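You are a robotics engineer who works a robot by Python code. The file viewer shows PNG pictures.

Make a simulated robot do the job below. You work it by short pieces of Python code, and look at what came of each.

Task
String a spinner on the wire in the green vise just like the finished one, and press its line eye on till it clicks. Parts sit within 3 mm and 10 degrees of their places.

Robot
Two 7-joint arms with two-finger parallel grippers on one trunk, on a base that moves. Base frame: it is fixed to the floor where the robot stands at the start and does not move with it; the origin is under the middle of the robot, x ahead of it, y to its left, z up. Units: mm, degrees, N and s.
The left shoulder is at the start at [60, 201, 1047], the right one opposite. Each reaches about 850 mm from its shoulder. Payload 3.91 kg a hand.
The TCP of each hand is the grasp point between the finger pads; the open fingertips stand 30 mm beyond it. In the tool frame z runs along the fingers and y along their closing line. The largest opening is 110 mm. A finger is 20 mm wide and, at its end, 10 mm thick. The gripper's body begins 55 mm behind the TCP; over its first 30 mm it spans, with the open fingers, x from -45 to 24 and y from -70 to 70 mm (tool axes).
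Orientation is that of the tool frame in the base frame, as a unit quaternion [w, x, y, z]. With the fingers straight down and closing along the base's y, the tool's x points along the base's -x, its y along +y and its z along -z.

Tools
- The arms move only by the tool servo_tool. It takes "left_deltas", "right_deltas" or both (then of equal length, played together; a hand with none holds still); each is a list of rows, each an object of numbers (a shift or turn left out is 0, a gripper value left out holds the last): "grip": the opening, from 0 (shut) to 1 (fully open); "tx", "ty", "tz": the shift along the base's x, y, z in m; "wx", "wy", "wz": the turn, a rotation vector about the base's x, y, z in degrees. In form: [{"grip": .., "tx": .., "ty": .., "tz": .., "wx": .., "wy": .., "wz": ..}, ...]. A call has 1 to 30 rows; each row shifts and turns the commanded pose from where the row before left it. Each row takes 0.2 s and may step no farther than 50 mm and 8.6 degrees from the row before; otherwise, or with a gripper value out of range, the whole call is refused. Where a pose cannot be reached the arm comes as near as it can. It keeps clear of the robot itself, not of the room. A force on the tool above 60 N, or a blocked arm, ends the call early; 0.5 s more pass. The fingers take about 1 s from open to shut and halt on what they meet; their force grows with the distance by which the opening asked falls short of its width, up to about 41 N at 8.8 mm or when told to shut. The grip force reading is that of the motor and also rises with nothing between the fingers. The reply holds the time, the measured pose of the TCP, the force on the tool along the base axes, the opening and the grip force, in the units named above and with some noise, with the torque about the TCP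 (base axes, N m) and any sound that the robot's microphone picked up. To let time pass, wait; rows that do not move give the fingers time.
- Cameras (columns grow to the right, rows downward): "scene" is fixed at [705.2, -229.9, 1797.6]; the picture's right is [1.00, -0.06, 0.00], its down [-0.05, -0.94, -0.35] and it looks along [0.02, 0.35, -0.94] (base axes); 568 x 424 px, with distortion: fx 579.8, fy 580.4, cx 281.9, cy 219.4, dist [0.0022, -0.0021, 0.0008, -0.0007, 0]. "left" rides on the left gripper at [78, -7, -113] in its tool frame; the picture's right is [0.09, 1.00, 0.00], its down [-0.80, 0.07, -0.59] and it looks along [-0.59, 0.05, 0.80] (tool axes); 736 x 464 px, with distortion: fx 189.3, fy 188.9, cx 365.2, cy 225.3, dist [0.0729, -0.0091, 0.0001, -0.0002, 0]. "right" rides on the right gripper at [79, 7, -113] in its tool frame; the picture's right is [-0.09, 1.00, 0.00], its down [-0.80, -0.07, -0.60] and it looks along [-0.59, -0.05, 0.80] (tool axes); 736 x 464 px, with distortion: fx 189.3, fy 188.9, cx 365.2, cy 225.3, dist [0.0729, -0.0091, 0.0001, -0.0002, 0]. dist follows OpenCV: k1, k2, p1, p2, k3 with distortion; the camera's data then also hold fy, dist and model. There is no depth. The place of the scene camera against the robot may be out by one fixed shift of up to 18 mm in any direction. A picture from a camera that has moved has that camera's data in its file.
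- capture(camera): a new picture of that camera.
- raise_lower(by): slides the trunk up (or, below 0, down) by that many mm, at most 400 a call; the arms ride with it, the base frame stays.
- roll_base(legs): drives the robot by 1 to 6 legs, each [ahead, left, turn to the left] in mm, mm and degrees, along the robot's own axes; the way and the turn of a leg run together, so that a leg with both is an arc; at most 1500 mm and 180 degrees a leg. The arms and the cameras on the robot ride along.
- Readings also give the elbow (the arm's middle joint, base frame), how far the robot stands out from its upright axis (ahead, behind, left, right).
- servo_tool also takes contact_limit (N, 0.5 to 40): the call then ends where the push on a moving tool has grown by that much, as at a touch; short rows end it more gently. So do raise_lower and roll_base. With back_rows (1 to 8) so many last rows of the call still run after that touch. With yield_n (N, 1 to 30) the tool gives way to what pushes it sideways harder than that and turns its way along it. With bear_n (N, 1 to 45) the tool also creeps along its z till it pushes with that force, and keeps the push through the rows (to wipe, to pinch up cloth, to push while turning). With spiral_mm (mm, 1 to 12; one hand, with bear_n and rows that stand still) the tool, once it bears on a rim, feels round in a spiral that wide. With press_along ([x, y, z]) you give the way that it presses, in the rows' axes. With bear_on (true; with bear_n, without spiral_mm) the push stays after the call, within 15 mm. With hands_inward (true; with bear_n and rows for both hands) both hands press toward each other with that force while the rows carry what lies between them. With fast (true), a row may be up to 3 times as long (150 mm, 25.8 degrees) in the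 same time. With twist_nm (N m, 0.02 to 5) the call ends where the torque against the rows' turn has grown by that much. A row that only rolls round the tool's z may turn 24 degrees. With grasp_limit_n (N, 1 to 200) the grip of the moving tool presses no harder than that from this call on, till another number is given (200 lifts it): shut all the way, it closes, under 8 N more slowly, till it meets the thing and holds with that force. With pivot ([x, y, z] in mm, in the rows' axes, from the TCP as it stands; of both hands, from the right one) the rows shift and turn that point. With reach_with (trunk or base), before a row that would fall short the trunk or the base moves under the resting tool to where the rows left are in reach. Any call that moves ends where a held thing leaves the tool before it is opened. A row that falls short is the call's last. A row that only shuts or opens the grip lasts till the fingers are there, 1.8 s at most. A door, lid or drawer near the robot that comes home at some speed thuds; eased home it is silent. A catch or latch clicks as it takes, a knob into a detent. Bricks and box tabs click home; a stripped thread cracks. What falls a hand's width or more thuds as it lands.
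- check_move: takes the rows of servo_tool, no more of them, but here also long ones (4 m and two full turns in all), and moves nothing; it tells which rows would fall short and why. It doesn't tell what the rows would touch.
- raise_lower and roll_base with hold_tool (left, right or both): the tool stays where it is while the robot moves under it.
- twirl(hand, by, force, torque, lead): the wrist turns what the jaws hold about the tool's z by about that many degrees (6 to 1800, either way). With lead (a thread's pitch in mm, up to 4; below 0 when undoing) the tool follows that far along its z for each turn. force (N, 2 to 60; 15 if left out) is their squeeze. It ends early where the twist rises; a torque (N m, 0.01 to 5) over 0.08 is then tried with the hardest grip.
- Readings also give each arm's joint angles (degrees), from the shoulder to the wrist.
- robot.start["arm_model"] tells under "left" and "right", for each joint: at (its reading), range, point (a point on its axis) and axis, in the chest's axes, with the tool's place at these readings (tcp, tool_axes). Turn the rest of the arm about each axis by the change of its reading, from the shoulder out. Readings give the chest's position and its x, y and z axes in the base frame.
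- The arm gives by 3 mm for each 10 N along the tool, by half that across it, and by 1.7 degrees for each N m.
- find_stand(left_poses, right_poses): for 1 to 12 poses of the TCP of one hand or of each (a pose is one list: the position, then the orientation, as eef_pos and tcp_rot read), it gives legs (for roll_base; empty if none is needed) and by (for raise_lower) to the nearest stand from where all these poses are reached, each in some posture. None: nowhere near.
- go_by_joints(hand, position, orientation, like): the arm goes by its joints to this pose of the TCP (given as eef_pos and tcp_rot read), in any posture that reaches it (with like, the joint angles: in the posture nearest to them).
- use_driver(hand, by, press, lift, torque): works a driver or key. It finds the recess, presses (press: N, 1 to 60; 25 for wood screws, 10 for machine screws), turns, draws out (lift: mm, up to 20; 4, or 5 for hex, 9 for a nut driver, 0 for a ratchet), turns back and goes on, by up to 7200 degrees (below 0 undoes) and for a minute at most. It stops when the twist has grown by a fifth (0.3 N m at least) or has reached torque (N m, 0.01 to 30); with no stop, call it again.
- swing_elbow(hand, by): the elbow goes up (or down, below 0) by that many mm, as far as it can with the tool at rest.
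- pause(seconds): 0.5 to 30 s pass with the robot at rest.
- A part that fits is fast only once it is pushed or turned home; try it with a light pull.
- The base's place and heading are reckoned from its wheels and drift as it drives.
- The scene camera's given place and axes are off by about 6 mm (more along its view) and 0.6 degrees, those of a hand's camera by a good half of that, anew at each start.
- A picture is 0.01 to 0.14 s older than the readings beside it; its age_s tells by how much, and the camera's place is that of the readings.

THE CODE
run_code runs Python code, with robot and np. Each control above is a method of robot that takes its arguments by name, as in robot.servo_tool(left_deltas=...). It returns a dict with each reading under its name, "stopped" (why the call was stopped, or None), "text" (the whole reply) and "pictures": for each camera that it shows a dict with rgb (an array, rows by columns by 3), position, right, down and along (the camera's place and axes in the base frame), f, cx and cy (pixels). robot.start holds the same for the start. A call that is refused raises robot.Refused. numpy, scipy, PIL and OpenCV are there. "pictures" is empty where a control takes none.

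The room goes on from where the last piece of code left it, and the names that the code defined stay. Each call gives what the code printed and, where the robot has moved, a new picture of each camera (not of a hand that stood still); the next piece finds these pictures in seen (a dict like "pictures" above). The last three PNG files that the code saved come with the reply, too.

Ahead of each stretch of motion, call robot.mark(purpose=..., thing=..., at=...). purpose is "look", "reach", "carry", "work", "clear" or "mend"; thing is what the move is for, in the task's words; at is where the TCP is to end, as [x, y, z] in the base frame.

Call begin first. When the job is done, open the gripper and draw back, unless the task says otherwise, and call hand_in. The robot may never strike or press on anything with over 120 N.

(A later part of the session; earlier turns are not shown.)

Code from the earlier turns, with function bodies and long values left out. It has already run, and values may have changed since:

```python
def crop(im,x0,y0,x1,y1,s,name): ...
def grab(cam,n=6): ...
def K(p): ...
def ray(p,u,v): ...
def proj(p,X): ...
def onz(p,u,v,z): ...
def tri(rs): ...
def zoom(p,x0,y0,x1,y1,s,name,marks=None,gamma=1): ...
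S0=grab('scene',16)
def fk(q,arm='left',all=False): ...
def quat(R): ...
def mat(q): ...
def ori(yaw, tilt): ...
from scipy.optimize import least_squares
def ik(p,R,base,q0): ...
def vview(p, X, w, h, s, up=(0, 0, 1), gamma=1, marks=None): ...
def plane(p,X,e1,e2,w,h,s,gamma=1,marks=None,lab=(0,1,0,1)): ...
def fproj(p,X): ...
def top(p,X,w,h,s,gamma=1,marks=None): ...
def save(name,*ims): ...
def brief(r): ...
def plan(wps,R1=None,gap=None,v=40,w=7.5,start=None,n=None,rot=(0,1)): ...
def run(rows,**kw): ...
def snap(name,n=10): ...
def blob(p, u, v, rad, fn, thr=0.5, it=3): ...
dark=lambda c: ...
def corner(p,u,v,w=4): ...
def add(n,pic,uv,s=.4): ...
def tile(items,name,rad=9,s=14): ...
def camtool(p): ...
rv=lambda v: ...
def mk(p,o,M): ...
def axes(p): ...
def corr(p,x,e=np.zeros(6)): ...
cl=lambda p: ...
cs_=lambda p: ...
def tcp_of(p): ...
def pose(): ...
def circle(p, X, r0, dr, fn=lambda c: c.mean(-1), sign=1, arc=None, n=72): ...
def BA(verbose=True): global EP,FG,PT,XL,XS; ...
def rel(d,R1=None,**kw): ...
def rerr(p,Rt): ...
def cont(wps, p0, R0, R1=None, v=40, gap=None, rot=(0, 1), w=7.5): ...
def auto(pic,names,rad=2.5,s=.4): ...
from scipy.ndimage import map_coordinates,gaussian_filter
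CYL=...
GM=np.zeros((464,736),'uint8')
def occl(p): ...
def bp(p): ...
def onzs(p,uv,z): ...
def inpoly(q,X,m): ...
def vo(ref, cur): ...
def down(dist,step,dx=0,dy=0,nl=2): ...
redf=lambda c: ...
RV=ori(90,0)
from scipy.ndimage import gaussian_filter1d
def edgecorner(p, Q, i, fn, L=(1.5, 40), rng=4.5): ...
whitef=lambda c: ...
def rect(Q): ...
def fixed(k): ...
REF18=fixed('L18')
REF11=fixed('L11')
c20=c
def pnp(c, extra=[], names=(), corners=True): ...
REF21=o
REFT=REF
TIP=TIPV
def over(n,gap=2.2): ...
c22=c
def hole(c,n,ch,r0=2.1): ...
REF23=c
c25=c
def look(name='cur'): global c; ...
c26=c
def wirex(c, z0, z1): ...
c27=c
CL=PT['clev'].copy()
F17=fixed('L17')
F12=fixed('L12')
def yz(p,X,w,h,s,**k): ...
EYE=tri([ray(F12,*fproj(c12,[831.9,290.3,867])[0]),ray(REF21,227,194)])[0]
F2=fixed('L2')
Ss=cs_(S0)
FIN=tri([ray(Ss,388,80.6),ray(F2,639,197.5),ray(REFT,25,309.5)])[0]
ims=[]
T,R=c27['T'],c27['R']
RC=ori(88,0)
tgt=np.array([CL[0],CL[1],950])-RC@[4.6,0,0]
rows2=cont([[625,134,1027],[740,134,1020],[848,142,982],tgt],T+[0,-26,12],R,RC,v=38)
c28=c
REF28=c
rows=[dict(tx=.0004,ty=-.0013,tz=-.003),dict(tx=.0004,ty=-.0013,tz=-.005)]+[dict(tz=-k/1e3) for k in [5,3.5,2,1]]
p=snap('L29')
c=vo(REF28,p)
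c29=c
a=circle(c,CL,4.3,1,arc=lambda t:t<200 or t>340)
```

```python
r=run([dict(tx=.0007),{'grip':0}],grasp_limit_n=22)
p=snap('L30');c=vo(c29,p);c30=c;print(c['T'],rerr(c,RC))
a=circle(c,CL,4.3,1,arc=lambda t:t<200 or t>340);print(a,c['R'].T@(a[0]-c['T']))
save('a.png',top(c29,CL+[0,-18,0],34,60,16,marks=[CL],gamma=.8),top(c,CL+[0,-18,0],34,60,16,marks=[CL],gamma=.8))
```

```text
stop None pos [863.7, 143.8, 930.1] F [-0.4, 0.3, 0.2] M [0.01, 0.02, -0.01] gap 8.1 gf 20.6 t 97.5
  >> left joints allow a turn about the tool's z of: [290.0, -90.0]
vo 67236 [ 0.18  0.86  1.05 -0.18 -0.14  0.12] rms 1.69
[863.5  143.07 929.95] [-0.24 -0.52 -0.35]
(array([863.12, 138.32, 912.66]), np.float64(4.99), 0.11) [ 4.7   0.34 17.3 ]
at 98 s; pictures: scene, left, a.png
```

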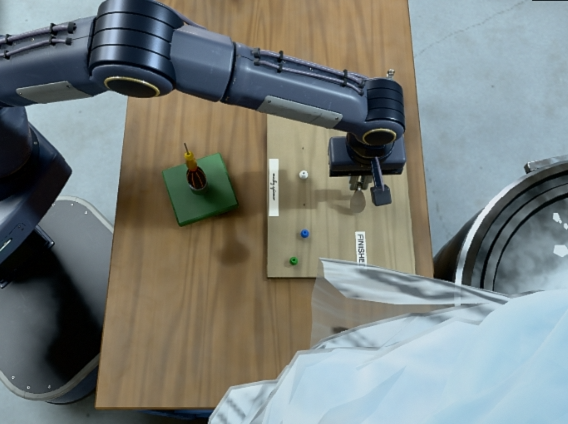

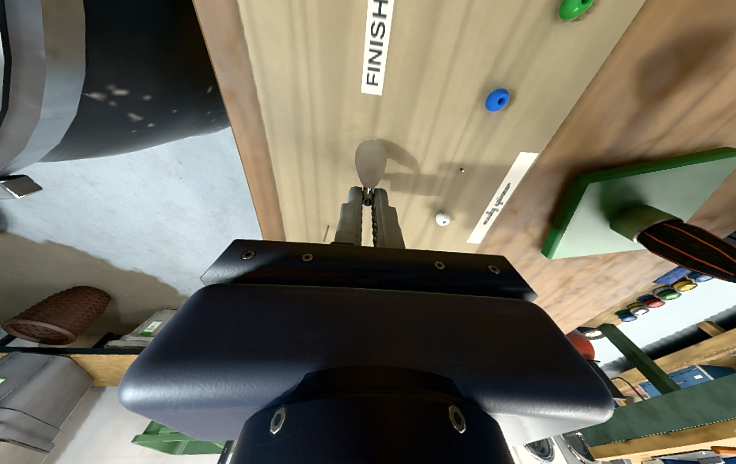

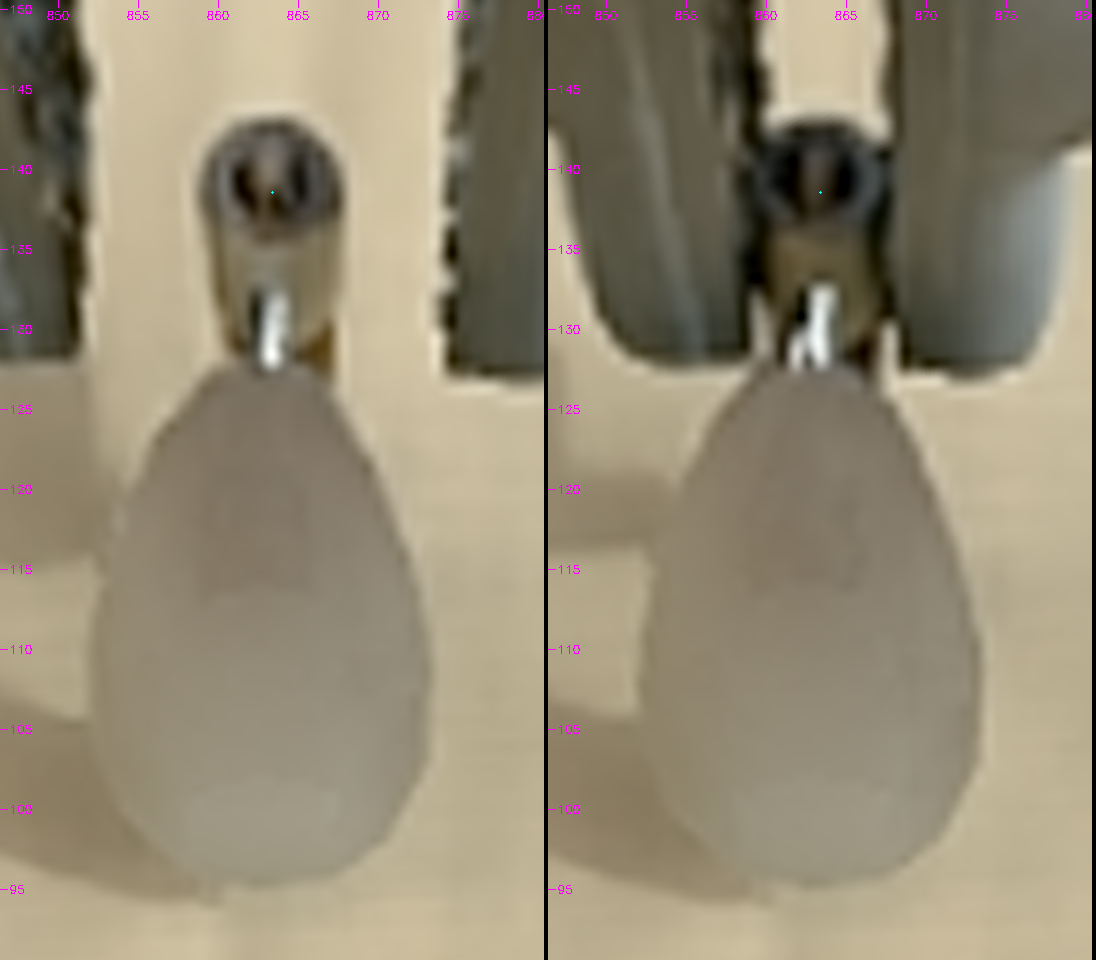

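```python
T,R=c['T'],c['R'];RH=R.copy()
held=R.T@(np.array([863.25,139.05,898.7])-T);heldtop=R.T@(np.array([863.2,139.2,912.66])-T);print(held)
robot.mark(purpose='carry',thing='clevis with blade',at=[594,180,1023])
rows=[{'tz':d/1e3} for d in [2,5,8,12]]
tgt=TIP-R@held+[-.5,0,8]
rows+=cont([T+[-14,0,65],[750,150,1058],[650,166,1074],tgt],T+[0,0,27],R,None)
r=run(rows)
GM0=GM.copy();GM[130:200,345:395]=1
n=look('L31');c31=c
g=c['T']+c['R']@heldtop
save('a.png',top(c,g+[0,-18,0],34,70,14,marks=[g]),vview(cs_(grab('scene')),TIP+[0,0,-20],80,140,7))
print(np.abs(c['rgb'][140:190,355:388]-c30['rgb'][140:190,355:388]).mean())
zoom(np.hstack([c30['rgb'][130:215,345:395],c['rgb'][130:215,345:395]]),0,0,100,85,10,'b.png')
```

```text
[ 3.91  0.37 31.26]
stop None pos [593.1, 180.3, 1068.1] F [0.6, -1.3, 0.0] M [-0.01, 0.02, -0.03] gap 8.1 gf 19.6 t 100.9
  >> left joints allow a turn about the tool's z of: [340.0, -40.0]
vo 45884 [ 0.06 -1.62  1.26 -0.03  0.12  0.07] rms 1.08
T [ 593.27  178.   1066.8 ] rot [ 0.26  0.41 -0.04] need [ 0.8   1.49 -9.34]
28.715454545454545
at 101 s; pictures: scene, left, a.png, b.png
```

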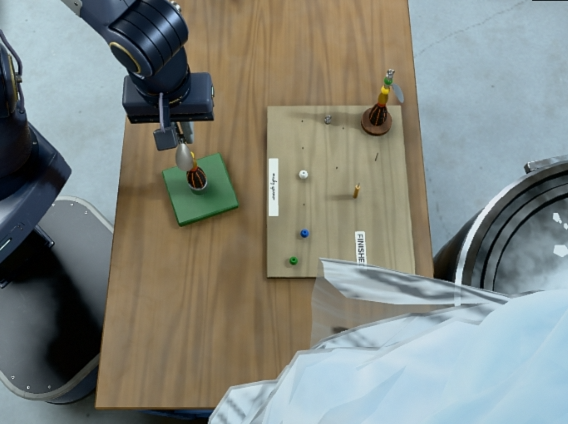

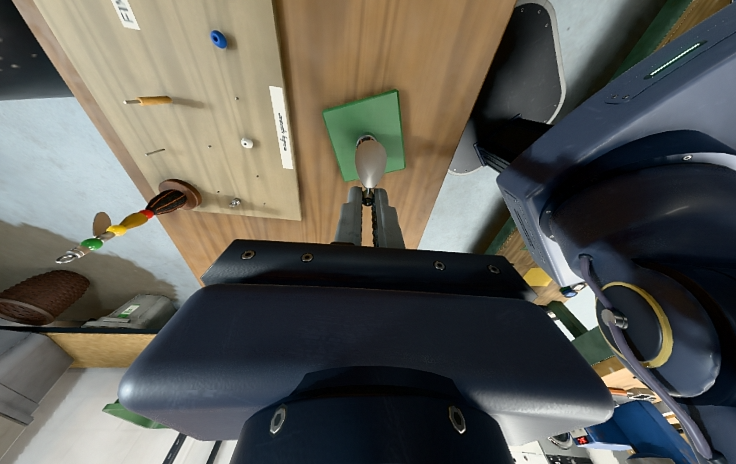

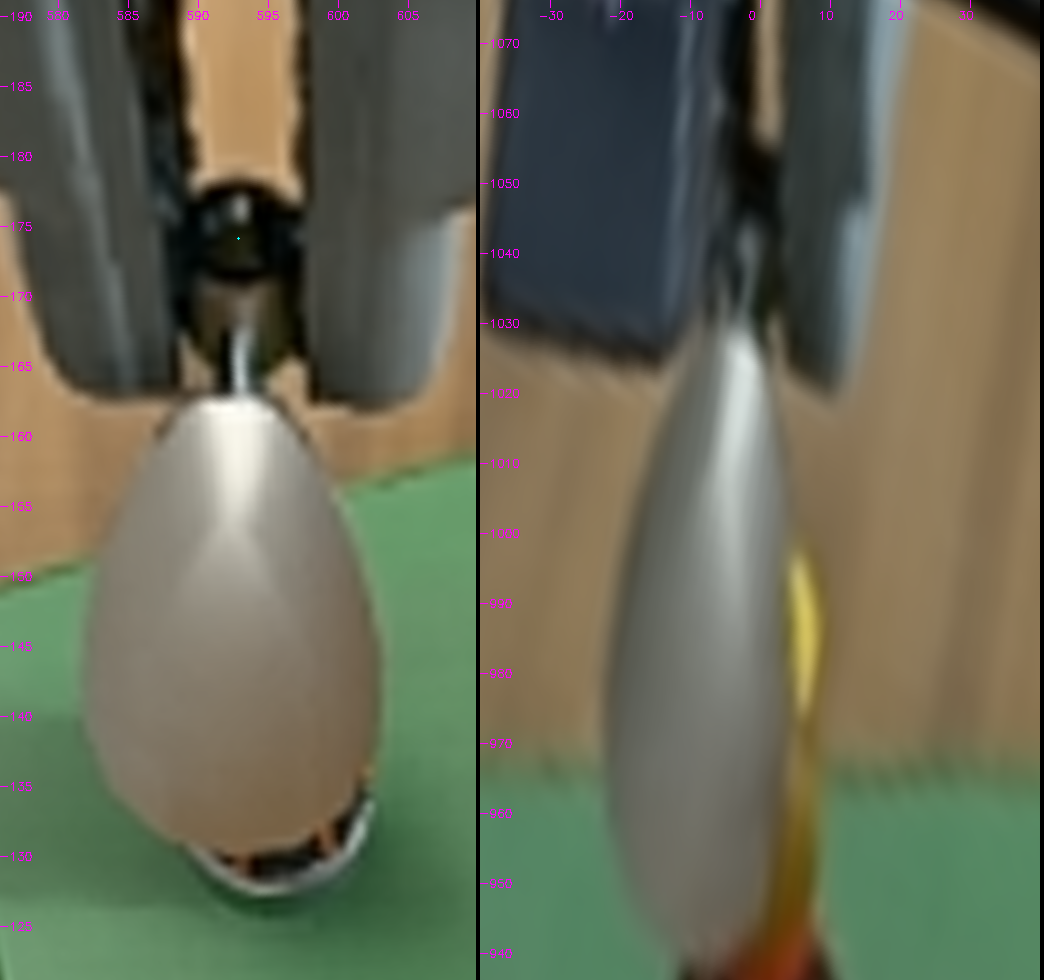

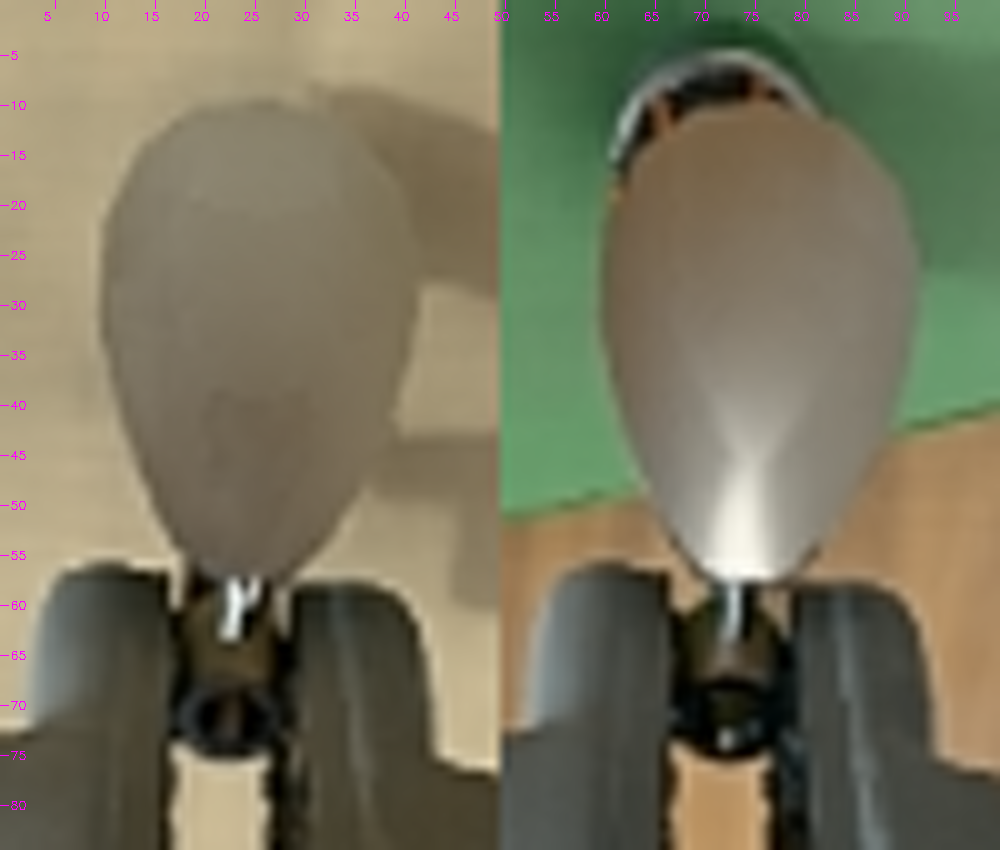

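```python
ring=lambda X,r,n=24:[np.array(X)+[r*np.cos(t),r*np.sin(t),0] for t in np.linspace(0,2*np.pi,n,endpoint=False)]
gb=c['T']+c['R']@held;print(g,gb,c['position'])
save('a.png',top(c,gb+[0,2,0],20,26,30,marks=ring(gb,4.5)+ring(g,4.5),gamma=.6),top(c,gb+[0,2,0],20,26,30,gamma=.6))
save('b.png',*[yz(q,[863.25,138,900],18,40,20) for q in (F17,REF11,c27)])
save('c.png',*[top(q,[863.25,138.5,912.66],26,20,20,marks=ring([863.25,138.9,912.66],4.5)+ring([863.25,139.05,898.7],4.5)) for q in (c20,REF18)],yz(c,[863.25,138,900],18,40,15))
```

```text
[ 592.84  174.2  1049.5 ] [ 592.79  174.12 1035.54] [ 596.74  101.78 1179.47]
at 101 s; pictures: a.png, b.png, c.png
```

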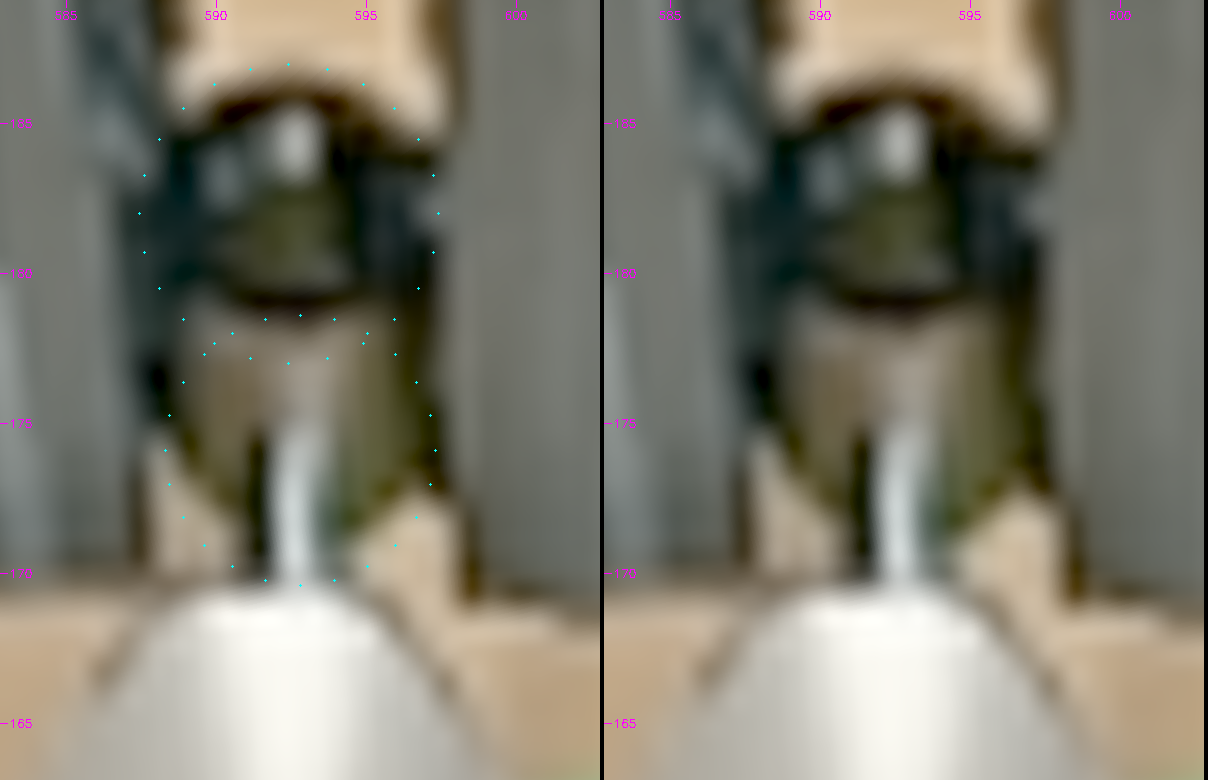

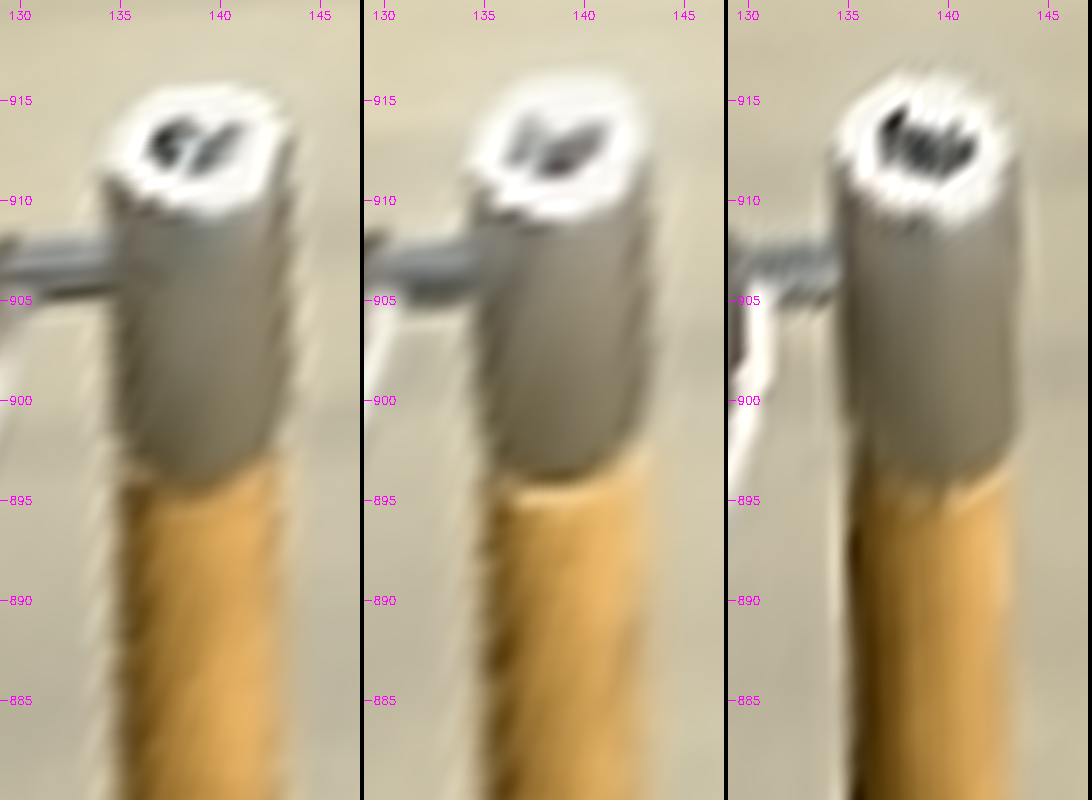

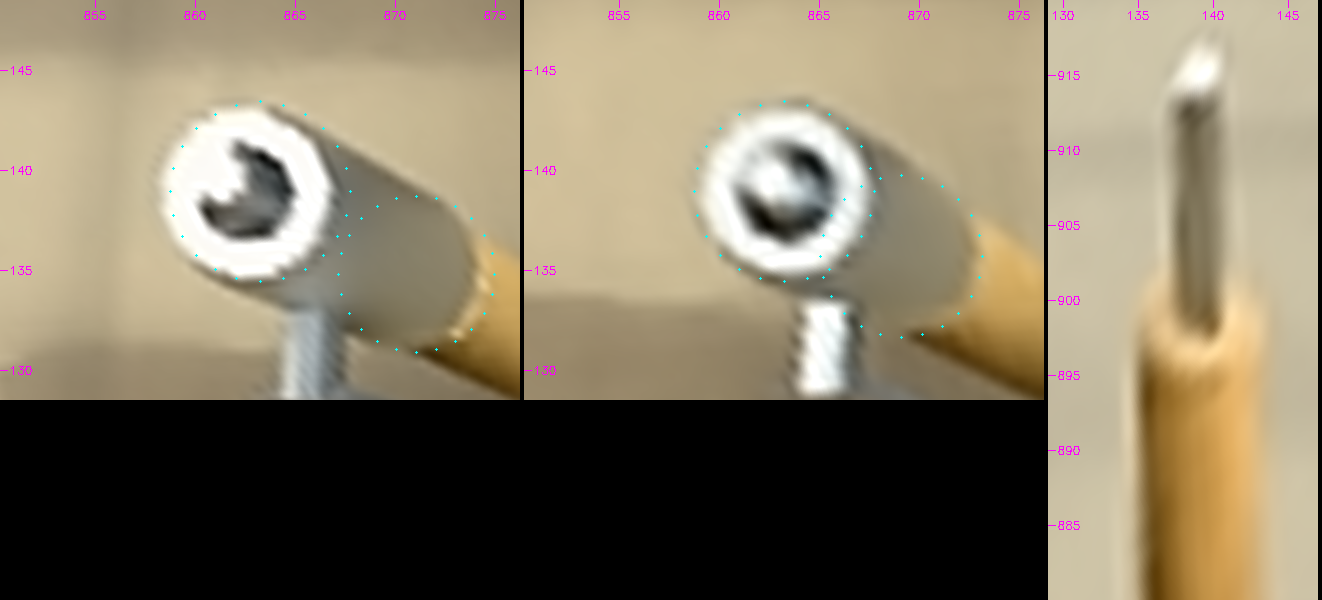

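```python
held=held+c['R'].T@[0.05,.3,0]
r=run(over([.7,1.1,-9.3]))
n=look()
```

```text
stop None pos [593.9, 182.8, 1058.8] F [-0.2, -0.6, -0.4] M [-0.03, -0.02, 0.0] gap 8.1 gf 20.2 t 102.0
  >> left joints allow a turn about the tool's z of: [340.0, -40.0]
vo 45643 [-0.22 -1.73  0.9   0.07  0.17  0.06] rms 1.08
T [ 594.84  179.53 1059.83] rot [ 0.27  0.51 -0.03] need [-0.77 -0.35 -2.37]
at 102 s; pictures: scene, left
```

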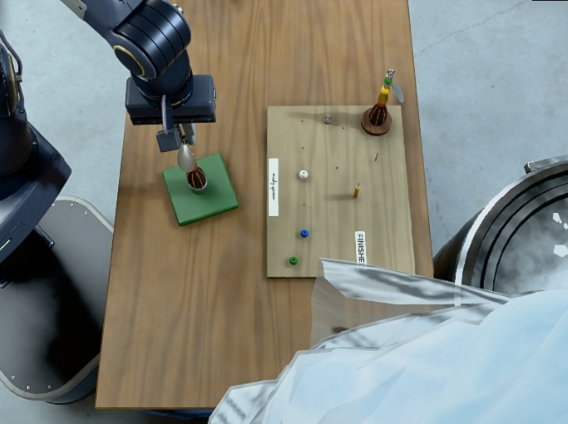

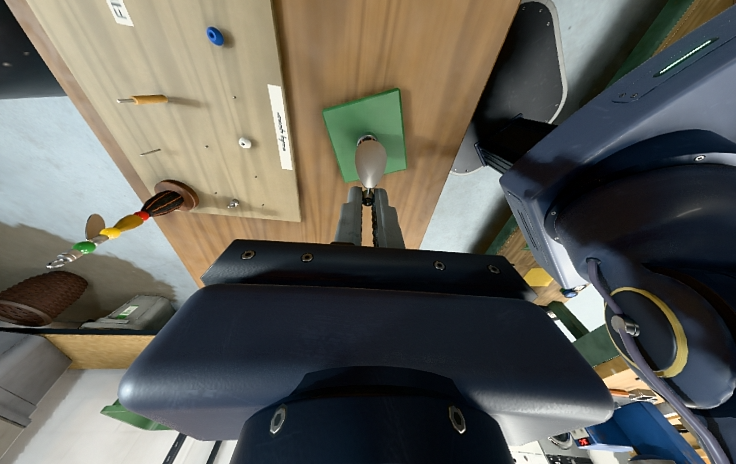

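```python
r=run([dict(tx=-.00038,ty=-.00016,tz=-.0003),dict(tx=-.00038,ty=-.00016,tz=-.0005)]+down(5,1)+down(2,2)+down(3,3)+down(20,4)+down(2.5,2.5)+down(9,1),contact_limit=3.5)
n=look('L32');c32=c;save('a.png',vview(c,[TIP[0],TIP[1],990],60,130,6,gamma=.8))
```

```text
stop stopped in row 7 (left hand): the force on the tool changed by as much as was asked; the commanded pose now lies on the row's line, as far along as the tool got pos [593.6, 180.1, 1056.7] F [-0.4, 0.4, 0.2] M [0.04, -0.01, 0.01] gap 8.1 gf 20.5 t 103.9
  >> left joints allow a turn about the tool's z of: [340.0, -40.0]
  >> stopped in row 7 (left hand): the force on the tool changed by as much as was asked; the commanded pose now lies on the row's line, as far along as the tool got
vo 45482 [ 0.09 -2.27 -0.31  0.02  0.04  0.11] rms 1.07
T [ 594.23  177.8  1056.21] rot [ 0.27  0.49 -0.04] need [-0.17  1.37  1.26]
at 104 s; pictures: scene, left, a.png
```

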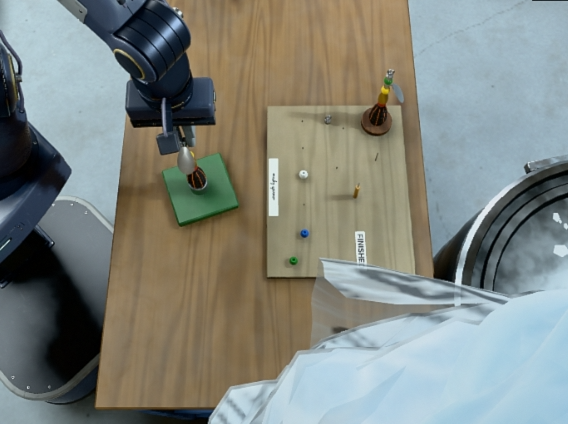

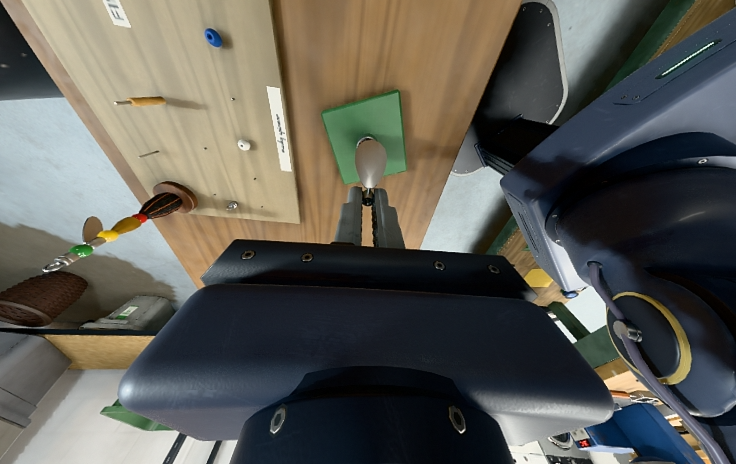

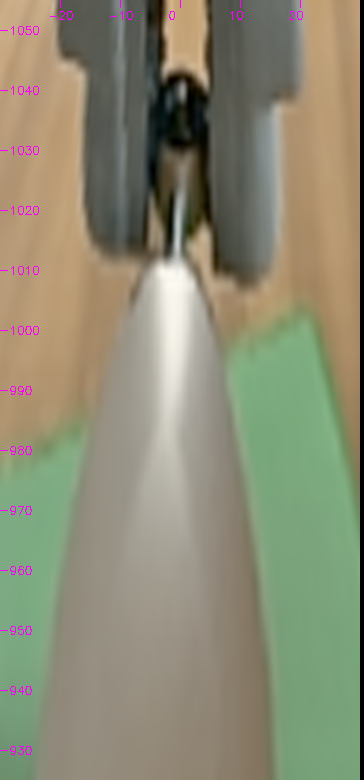

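```python
r=run([dict(tx=-.0001,ty=.0006,tz=.0005),dict(ty=.0006)]+down(4,.8)+down(2,2)+down(3,3)+down(20,4)+down(2,2)+down(8,1),contact_limit=3.5)
n=look('L32');c32=c;save('a.png',vview(c,[TIP[0],TIP[1],990],60,130,6,gamma=.8))
```

```text
stop stopped in row 4 (left hand): the force on the tool changed by as much as was asked; the commanded pose now lies on the row's line, as far along as the tool got pos [595.2, 181.3, 1056.8] F [0.2, -0.9, 0.8] M [-0.01, -0.01, -0.01] gap 8.1 gf 20.4 t 105.3
  >> left joints allow a turn about the tool's z of: [340.0, -40.0]
  >> stopped in row 4 (left hand): the force on the tool changed by as much as was asked; the commanded pose now lies on the row's line, as far along as the tool got
vo 45370 [-0.42 -0.67  0.92  0.07  0.05  0.06] rms 1.06
T [ 594.48  179.36 1056.67] rot [ 0.21  0.48 -0.04] need [-0.43 -0.15  0.79]
at 105 s; pictures: scene, a.png
```

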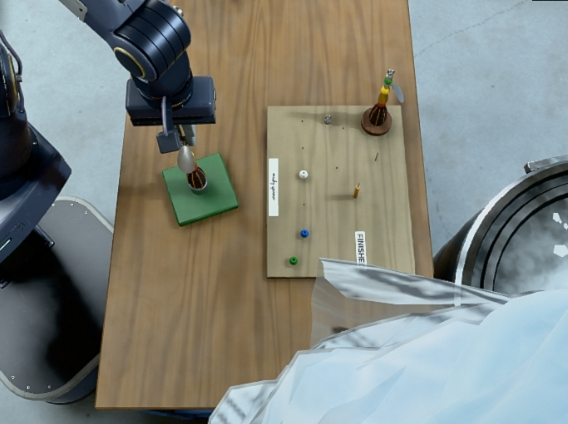

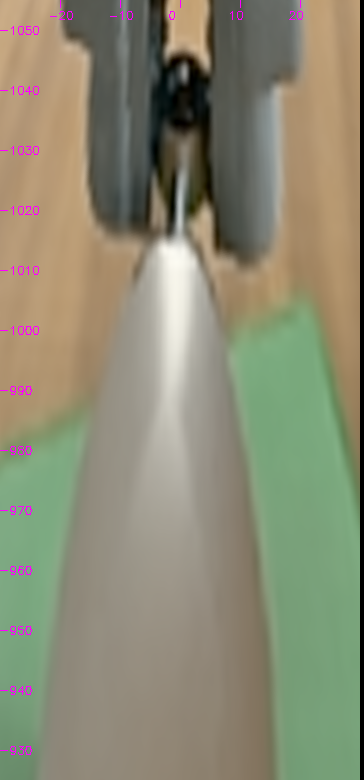

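```python
greenf=lambda c:(c[...,1]-c[...,0])
ZV=858.5
VQ=np.array([[528.4,213.7,ZV],[630.8,241.3,ZV],[660.6,137.3,ZV],[557,110.3,ZV]])
def viseedges(p):
    g=greenf(np.array(p['rgb'],float));cen=VQ.mean(0);out=[]
    for i,(a,b) in [(0,(.03,.25)),(0,(.85,.97)),(1,(.1,.9)),(2,(.1,.9)),(3,(.1,.9))]:
        A,B=VQ[i],VQ[(i+1)%4];d=(B-A)/np.linalg.norm(B-A);n=np.array([-d[1],d[0],0]);n*=np.sign((cen-A)@n)
        t=np.linspace(a,b,60);s=np.arange(-6,6,.03)
        uv=fproj(p,(A+t[:,None,None]*(B-A)+s[None,:,None]*n).reshape(-1,3));v=map_coordinates(g,[uv[:,1],uv[:,0]],order=3).reshape(60,-1).mean(0)
        out.append(s[gaussian_filter1d(v,25,order=1,mode='nearest').argmax()])
    return np.array(out)
for nm,q in [('21',REF21),('22',c22),('26',c26),('27',c27),('31',c31),('32',c32)]: print(nm,viseedges(q),q['T'])
S32=cs_(grab('scene',16))
gb=c['T']+c['R']@held
save('a.png',*[top(q,TIP+[0,-3,0],12,20,25,marks=[TIP],gamma=.7) for q in (REF21,c26,c27)],top(c32,TIP+[0,1,0],16,28,25,marks=[TIP],gamma=.5))
save('b.png',vview(S32,TIP+[0,0,-20],60,120,8,gamma=.7,marks=[TIP]))
print(np.abs(c32['rgb'][195:208,362:375]-c31['rgb'][195:208,362:375]).mean())
zoom(np.hstack([c31['rgb'][130:215,345:395],c['rgb'][130:215,345:395]]),0,0,100,85,10,'c.png',gamma=.7)
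```

```text
21 [-1.56 -2.19 -1.56 -1.26 -3.  ] [ 594.17  185.98 1066.77]
22 [-1.83  1.26 -1.68 -1.47 -3.  ] [593.91 176.25 986.29]
26 [-1.5  -2.19 -1.38 -1.35 -3.09] [ 594.67  174.98 1071.88]
27 [-1.62 -1.56 -1.41 -1.44 -3.06] [ 593.51  175.72 1010.83]
31 [-1.47 -2.01 -1.47 -1.41 -3.03] [ 593.27  178.   1066.8 ]
32 [-1.56 -1.98 -1.53 -1.38 -3.09] [ 594.48  179.36 1056.67]
2.9799474030243265
at 105 s; pictures: a.png, b.png, c.png
```

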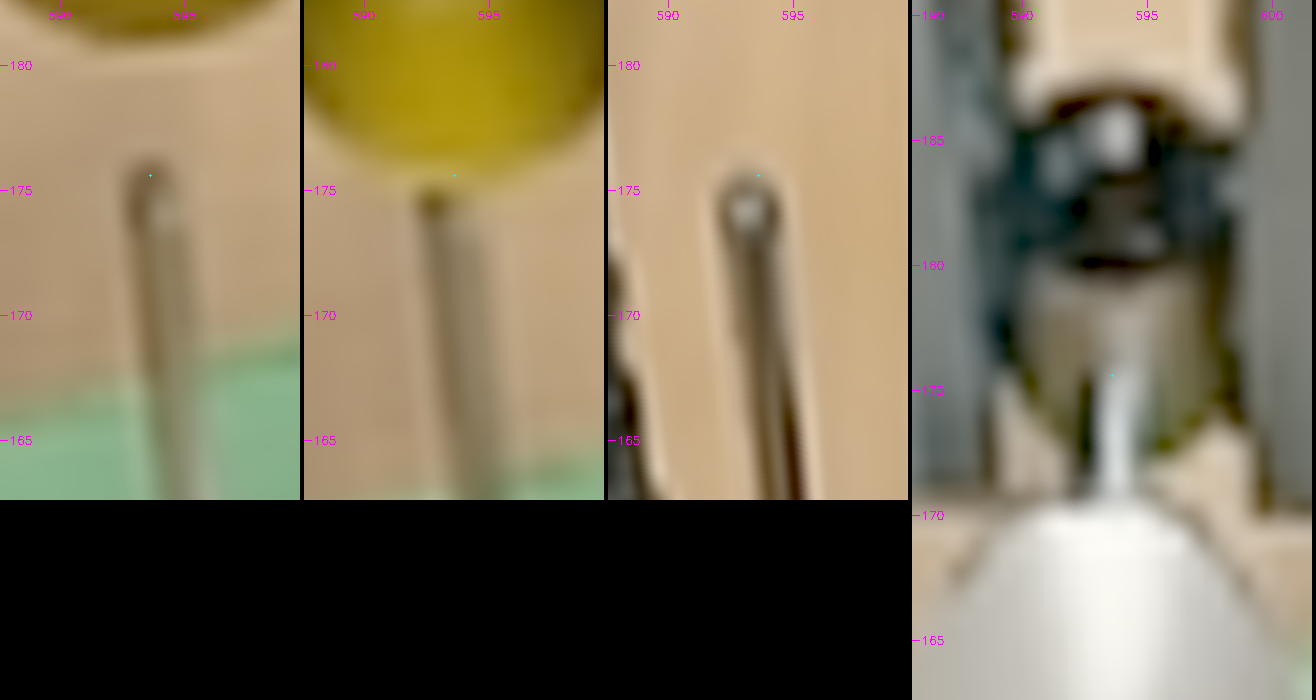

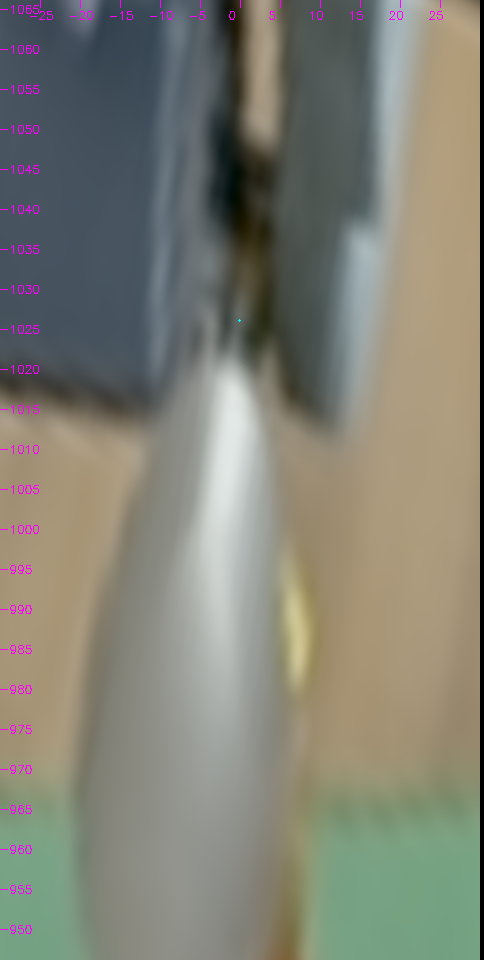

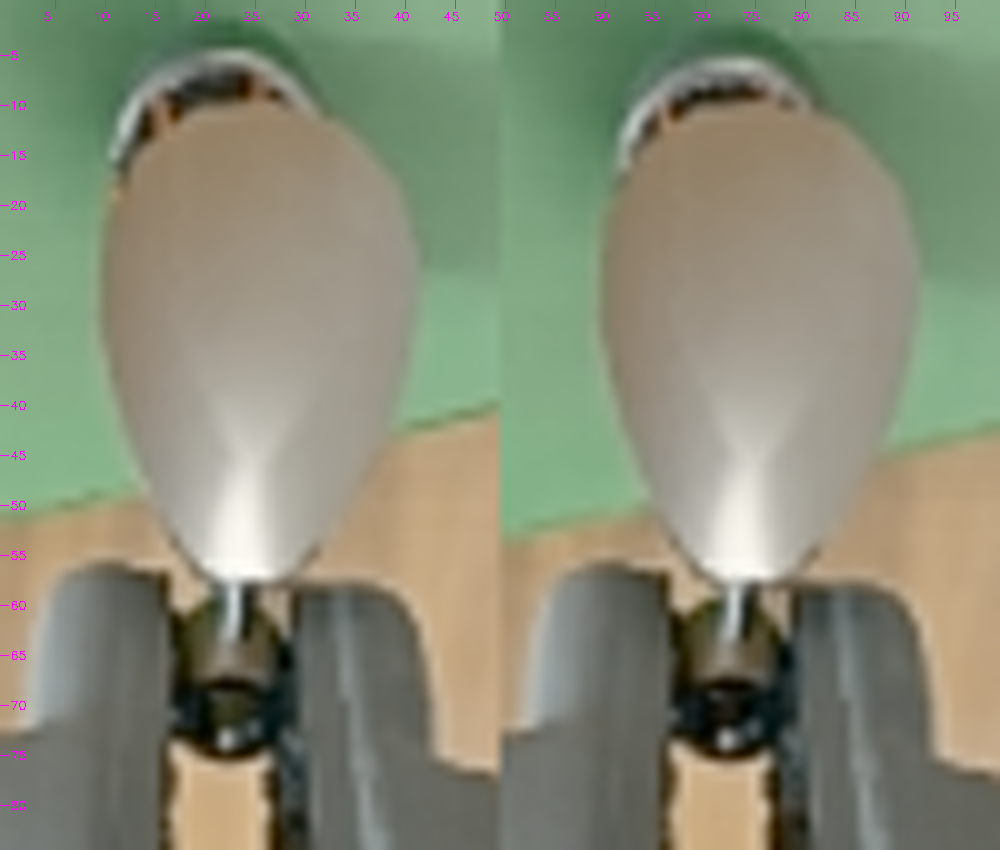

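```python
TIP=TIP+[-.3,-.1,-.6]
r=run([dict(tx=-.00037,ty=-.00015,tz=.0003),dict(tx=-.00037,ty=-.00015)]+down(4,.8)+down(2,2)+down(3,3)+down(20,4)+down(2,2)+down(8,1),contact_limit=4)
n=look('L33');c33=c;save('a.png',vview(c,[TIP[0],TIP[1],990],60,130,6,gamma=.8),top(c,TIP+[0,-3,0],12,20,25,marks=[TIP],gamma=.7))
```

```text
stop stopped in row 19 (left hand): the force on the tool changed by as much as was asked; the commanded pose now lies on the row's line, as far along as the tool got pos [593.8, 181.5, 1025.1] F [0.0, -1.1, -0.1] M [-0.04, 0.02, 0.01] gap 8.1 gf 20.4 t 109.6
  >> left joints allow a turn about the tool's z of: [290.0, -130.0]
  >> stopped in row 19 (left hand): the force on the tool changed by as much as was asked; the commanded pose now lies on the row's line, as far along as the tool got
vo 43038 [-1.16 -1.14  0.47  0.03  0.15  0.07] rms 1.16
T [ 593.87  179.21 1024.03] rot [ 0.17  0.49 -0.06] need [-0.11 -0.08 32.82]
at 110 s; pictures: scene, left, a.png
```

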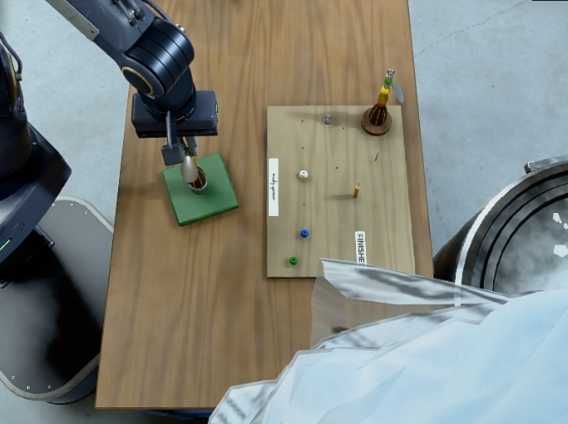

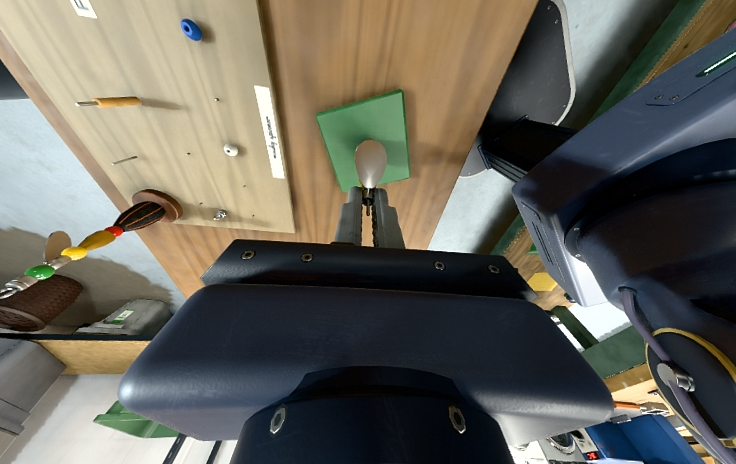

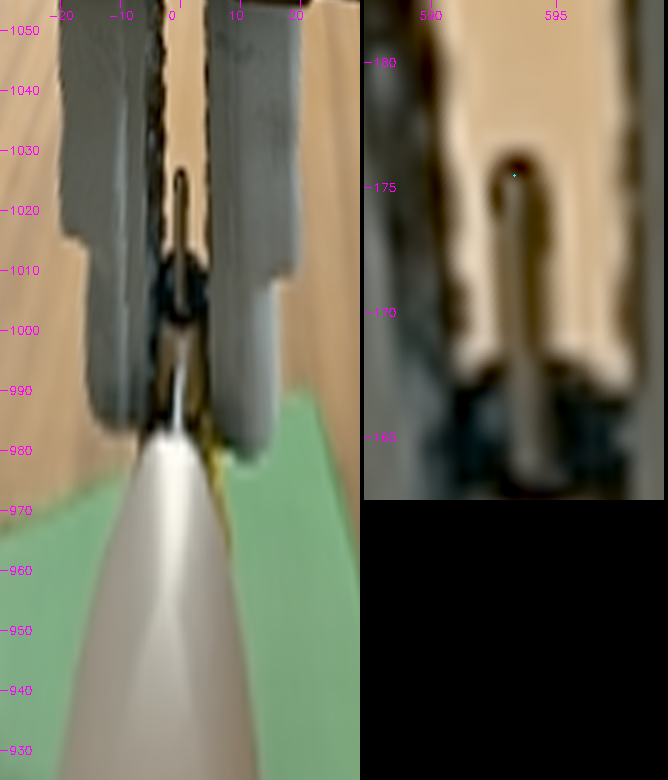

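```python
GM=GM0.copy();CYL.append((TIP[:2]+[-1,-20],17,1003))
T,R=c33['T'],c33['R'];G=PT['green'].copy()
tgt=np.array([G[0],G[1]-.8,906])
robot.mark(purpose='clear',thing='clevis with blade',at=list(T+[0,-25,34]))
r=run([{'grip':24/110}])
robot.mark(purpose='reach',thing='green bead',at=[G[0],G[1],889])
rows=[dict(tz=.004),dict(tz=.010),dict(ty=-.007,tz=.012),dict(ty=-.018,tz=.008)]
rows2=cont([[612,122,1058],[680,70,1015],[738,34,945],tgt],T+[0,-25,34],R,RV,v=36)
r=run(rows+rows2)
p=snap('L34');c=vo(REF23,p);c34=c;print(c['T'],tgt,rerr(c,RV))
a=circle(c,G,2.0,.9,fn=lambda c:c[...,1]);print(G,a)
save('a.png',top(c,G,50,50,12,marks=[G]),vview(cs_(grab('scene')),TIP+[0,0,-60],80,170,5))
```

```text
stop None pos [595.0, 181.4, 1024.1] F [-0.8, -0.8, -0.8] M [0.01, 0.0, -0.05] gap 24.2 gf 0.1 t 110.4
  >> left_mean force: [-0.15, -0.84, -0.26]
  >> right_mean force: [-0.05, -0.17, 0.22]
  >> left joints allow a turn about the tool's z of: [290.0, -130.0]
stop None pos [746.6, 31.1, 905.7] F [0.1, -0.8, -0.5] M [0.01, 0.01, -0.01] gap 24.2 gf 0.0 t 113.5
  >> left joints allow a turn about the tool's z of: [320.0, -90.0]
vo 61865 [-0.48 -0.11  0.83 -0.11  0.04 -0.21] rms 4.8
[745.85  29.95 906.28] [746.19  28.83 906.  ] [-0.28 -0.16 -0.09]
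[746.19  29.63 869.33] (array([745.37,  29.64, 869.33]), np.float64(2.05), 0.1)
at 114 s; pictures: scene, left, a.png
```

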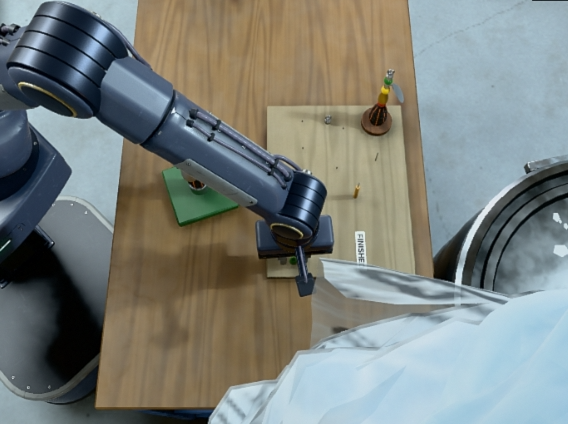

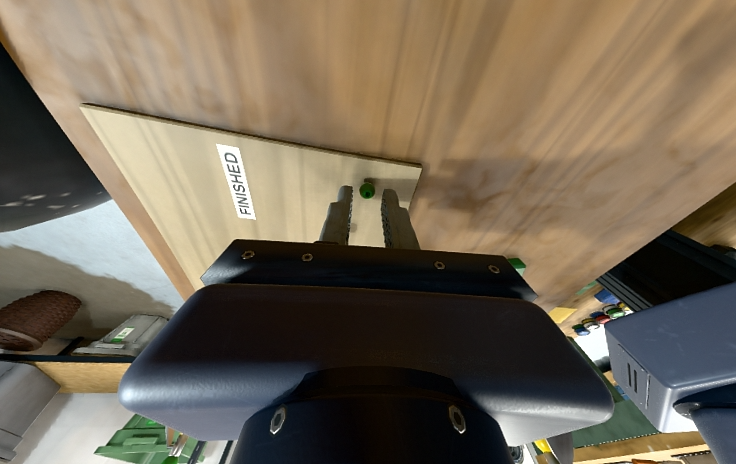

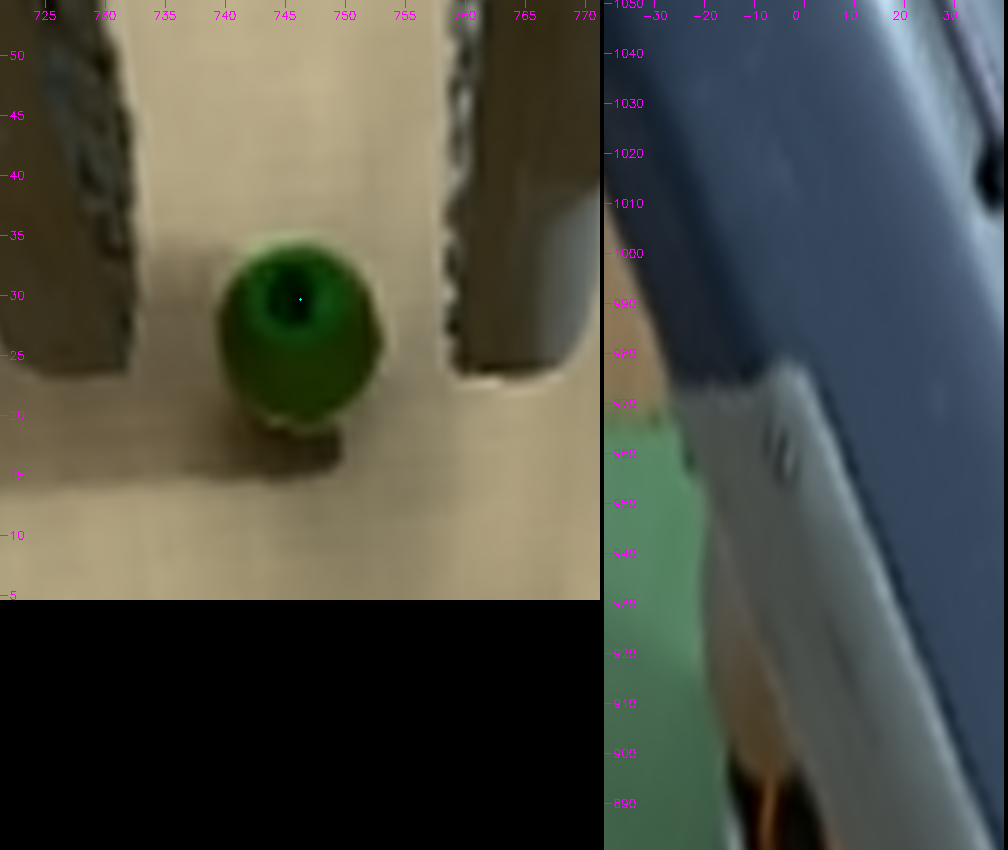

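```python
rows=[dict(tx=-.0002,tz=-.003),dict(tz=-.005)]+[dict(tz=-k/1e3) for k in [4.3,2.7,1.5,.8]]
r=run(rows,contact_limit=4)
p=snap('L35');c=vo(c34,p);c35=c;print(c['T'],rerr(c,RV))
a=circle(c,G,2.0,.9,fn=lambda c:c[...,1]);print(a,c['R'].T@(a[0]-c['T']))
save('a.png',top(c,G,40,40,14,marks=[G],gamma=.7))
```

```text
stop None pos [744.9, 31.0, 889.0] F [-0.2, 0.7, 3.0] M [0.05, 0.06, -0.01] gap 24.3 gf 0.5 t 115.1
  >> left joints allow a turn about the tool's z of: [320.0, -90.0]
vo 73013 [-0.05  0.79 -0.72 -0.14 -0.02 -0.16] rms 1.1
[744.91  30.66 888.94] [-0.3  -0.22 -0.07]
(array([745.48,  29.93, 869.33]), np.float64(1.79), 0.08) [ 0.62 -0.49 19.62]
at 115 s; pictures: scene, left, a.png
```

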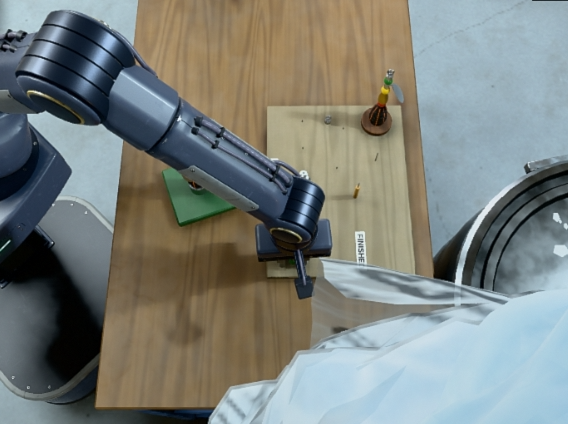

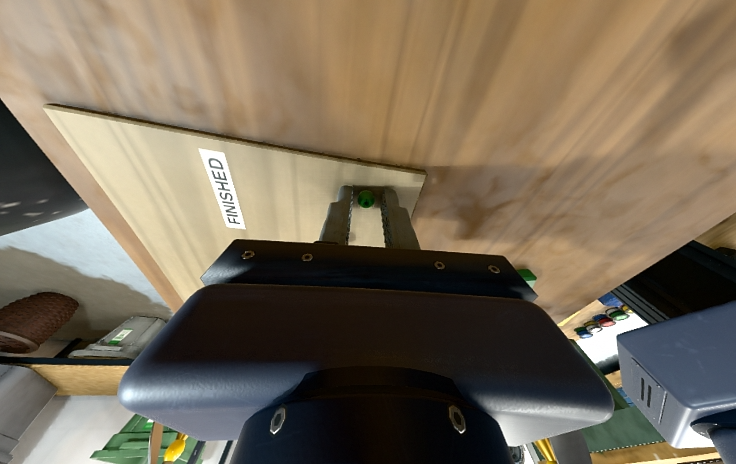

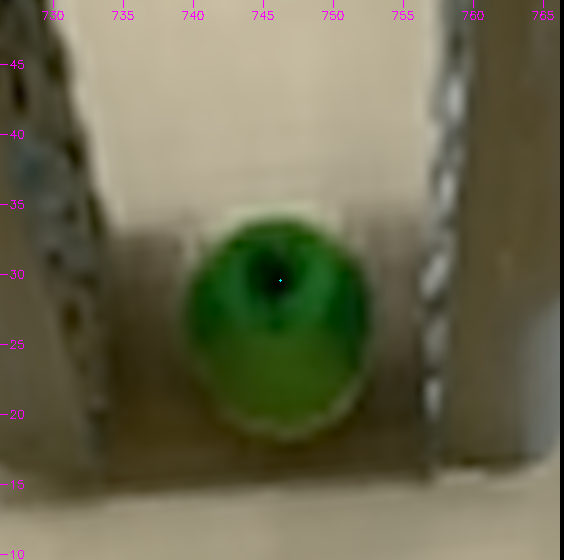

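```python
r=run([dict(tx=.0006,tz=.001),{'grip':0}],grasp_limit_n=16)
p=snap('L36');c=vo(c35,p);c36=c;print(c['T'],rerr(c,RV))
a=circle(c,G,2.0,.9,fn=lambda c:c[...,1]);print(a,c['R'].T@(a[0]-c['T']))
def sphere(c,X,r0,fn,sign=1,arc=lambda t:True):
    # centre of a bead's outline, on the level of X
    X=np.array(X,float);im=fn(np.array(c['rgb'],float));th=np.radians([t for t in range(0,360,5) if arc(t)])
    for it in range(3):
        d=X-c['position'];d/=np.linalg.norm(d);e1=np.cross(d,[0,0,1]);e1/=np.linalg.norm(e1);e2=np.cross(e1,d);rr=np.arange(r0-1.5,r0+1.5,.05)
        Pn=X+(np.cos(th)[:,None]*rr)[...,None]*e1+(np.sin(th)[:,None]*rr)[...,None]*e2;uv=fproj(c,Pn.reshape(-1,3))
        g=sign*gaussian_filter1d(map_coordinates(im,[uv[:,1],uv[:,0]],order=3).reshape(len(th),-1),6,axis=1,order=1,mode='nearest');e=rr[g.argmax(1)]
        pts=np.stack([e*np.cos(th),e*np.sin(th)],1);s=least_squares(lambda x:np.linalg.norm(pts-x[:2],axis=1)-x[2],[0,0,r0],loss='cauchy',f_scale=.25)
        Q=X+s.x[0]*e1+s.x[1]*e2;o=c['position'];X=o+(Q-o)*(X[2]-o[2])/(Q[2]-o[2]);r0=s.x[2]
    return X,round(r0,2)
b=sphere(c,[745.5,29.9,863],7,lambda x:x[...,2],arc=lambda t:30<t%180<150);print(b)
print('yellow was',sphere(c25,[739,78.4,863],7,lambda x:x[...,2],arc=lambda t:30<t%180<150))
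save('a.png',top(c,G,40,40,14,marks=[G],gamma=.7))
```

```text
stop None pos [746.1, 29.8, 889.5] F [-0.1, 0.0, 0.6] M [-0.04, 0.0, 0.0] gap 14.7 gf 15.8 t 116.9
  >> left joints allow a turn about the tool's z of: [320.0, -90.0]
vo 80946 [-0.63 -0.88 -0.62 -0.2   0.05 -0.2 ] rms 0.98
[745.9   29.8  889.54] [-0.2  -0.3  -0.08]
(array([745.67,  30.61, 869.33]), np.float64(1.96), 0.09) [-0.88  0.34 20.21]
(array([745.74,  30.54, 863.  ]), np.float64(6.83))
yellow was (array([738.84,  78.54, 863.  ]), np.float64(6.63))
at 117 s; pictures: scene, left, a.png
```

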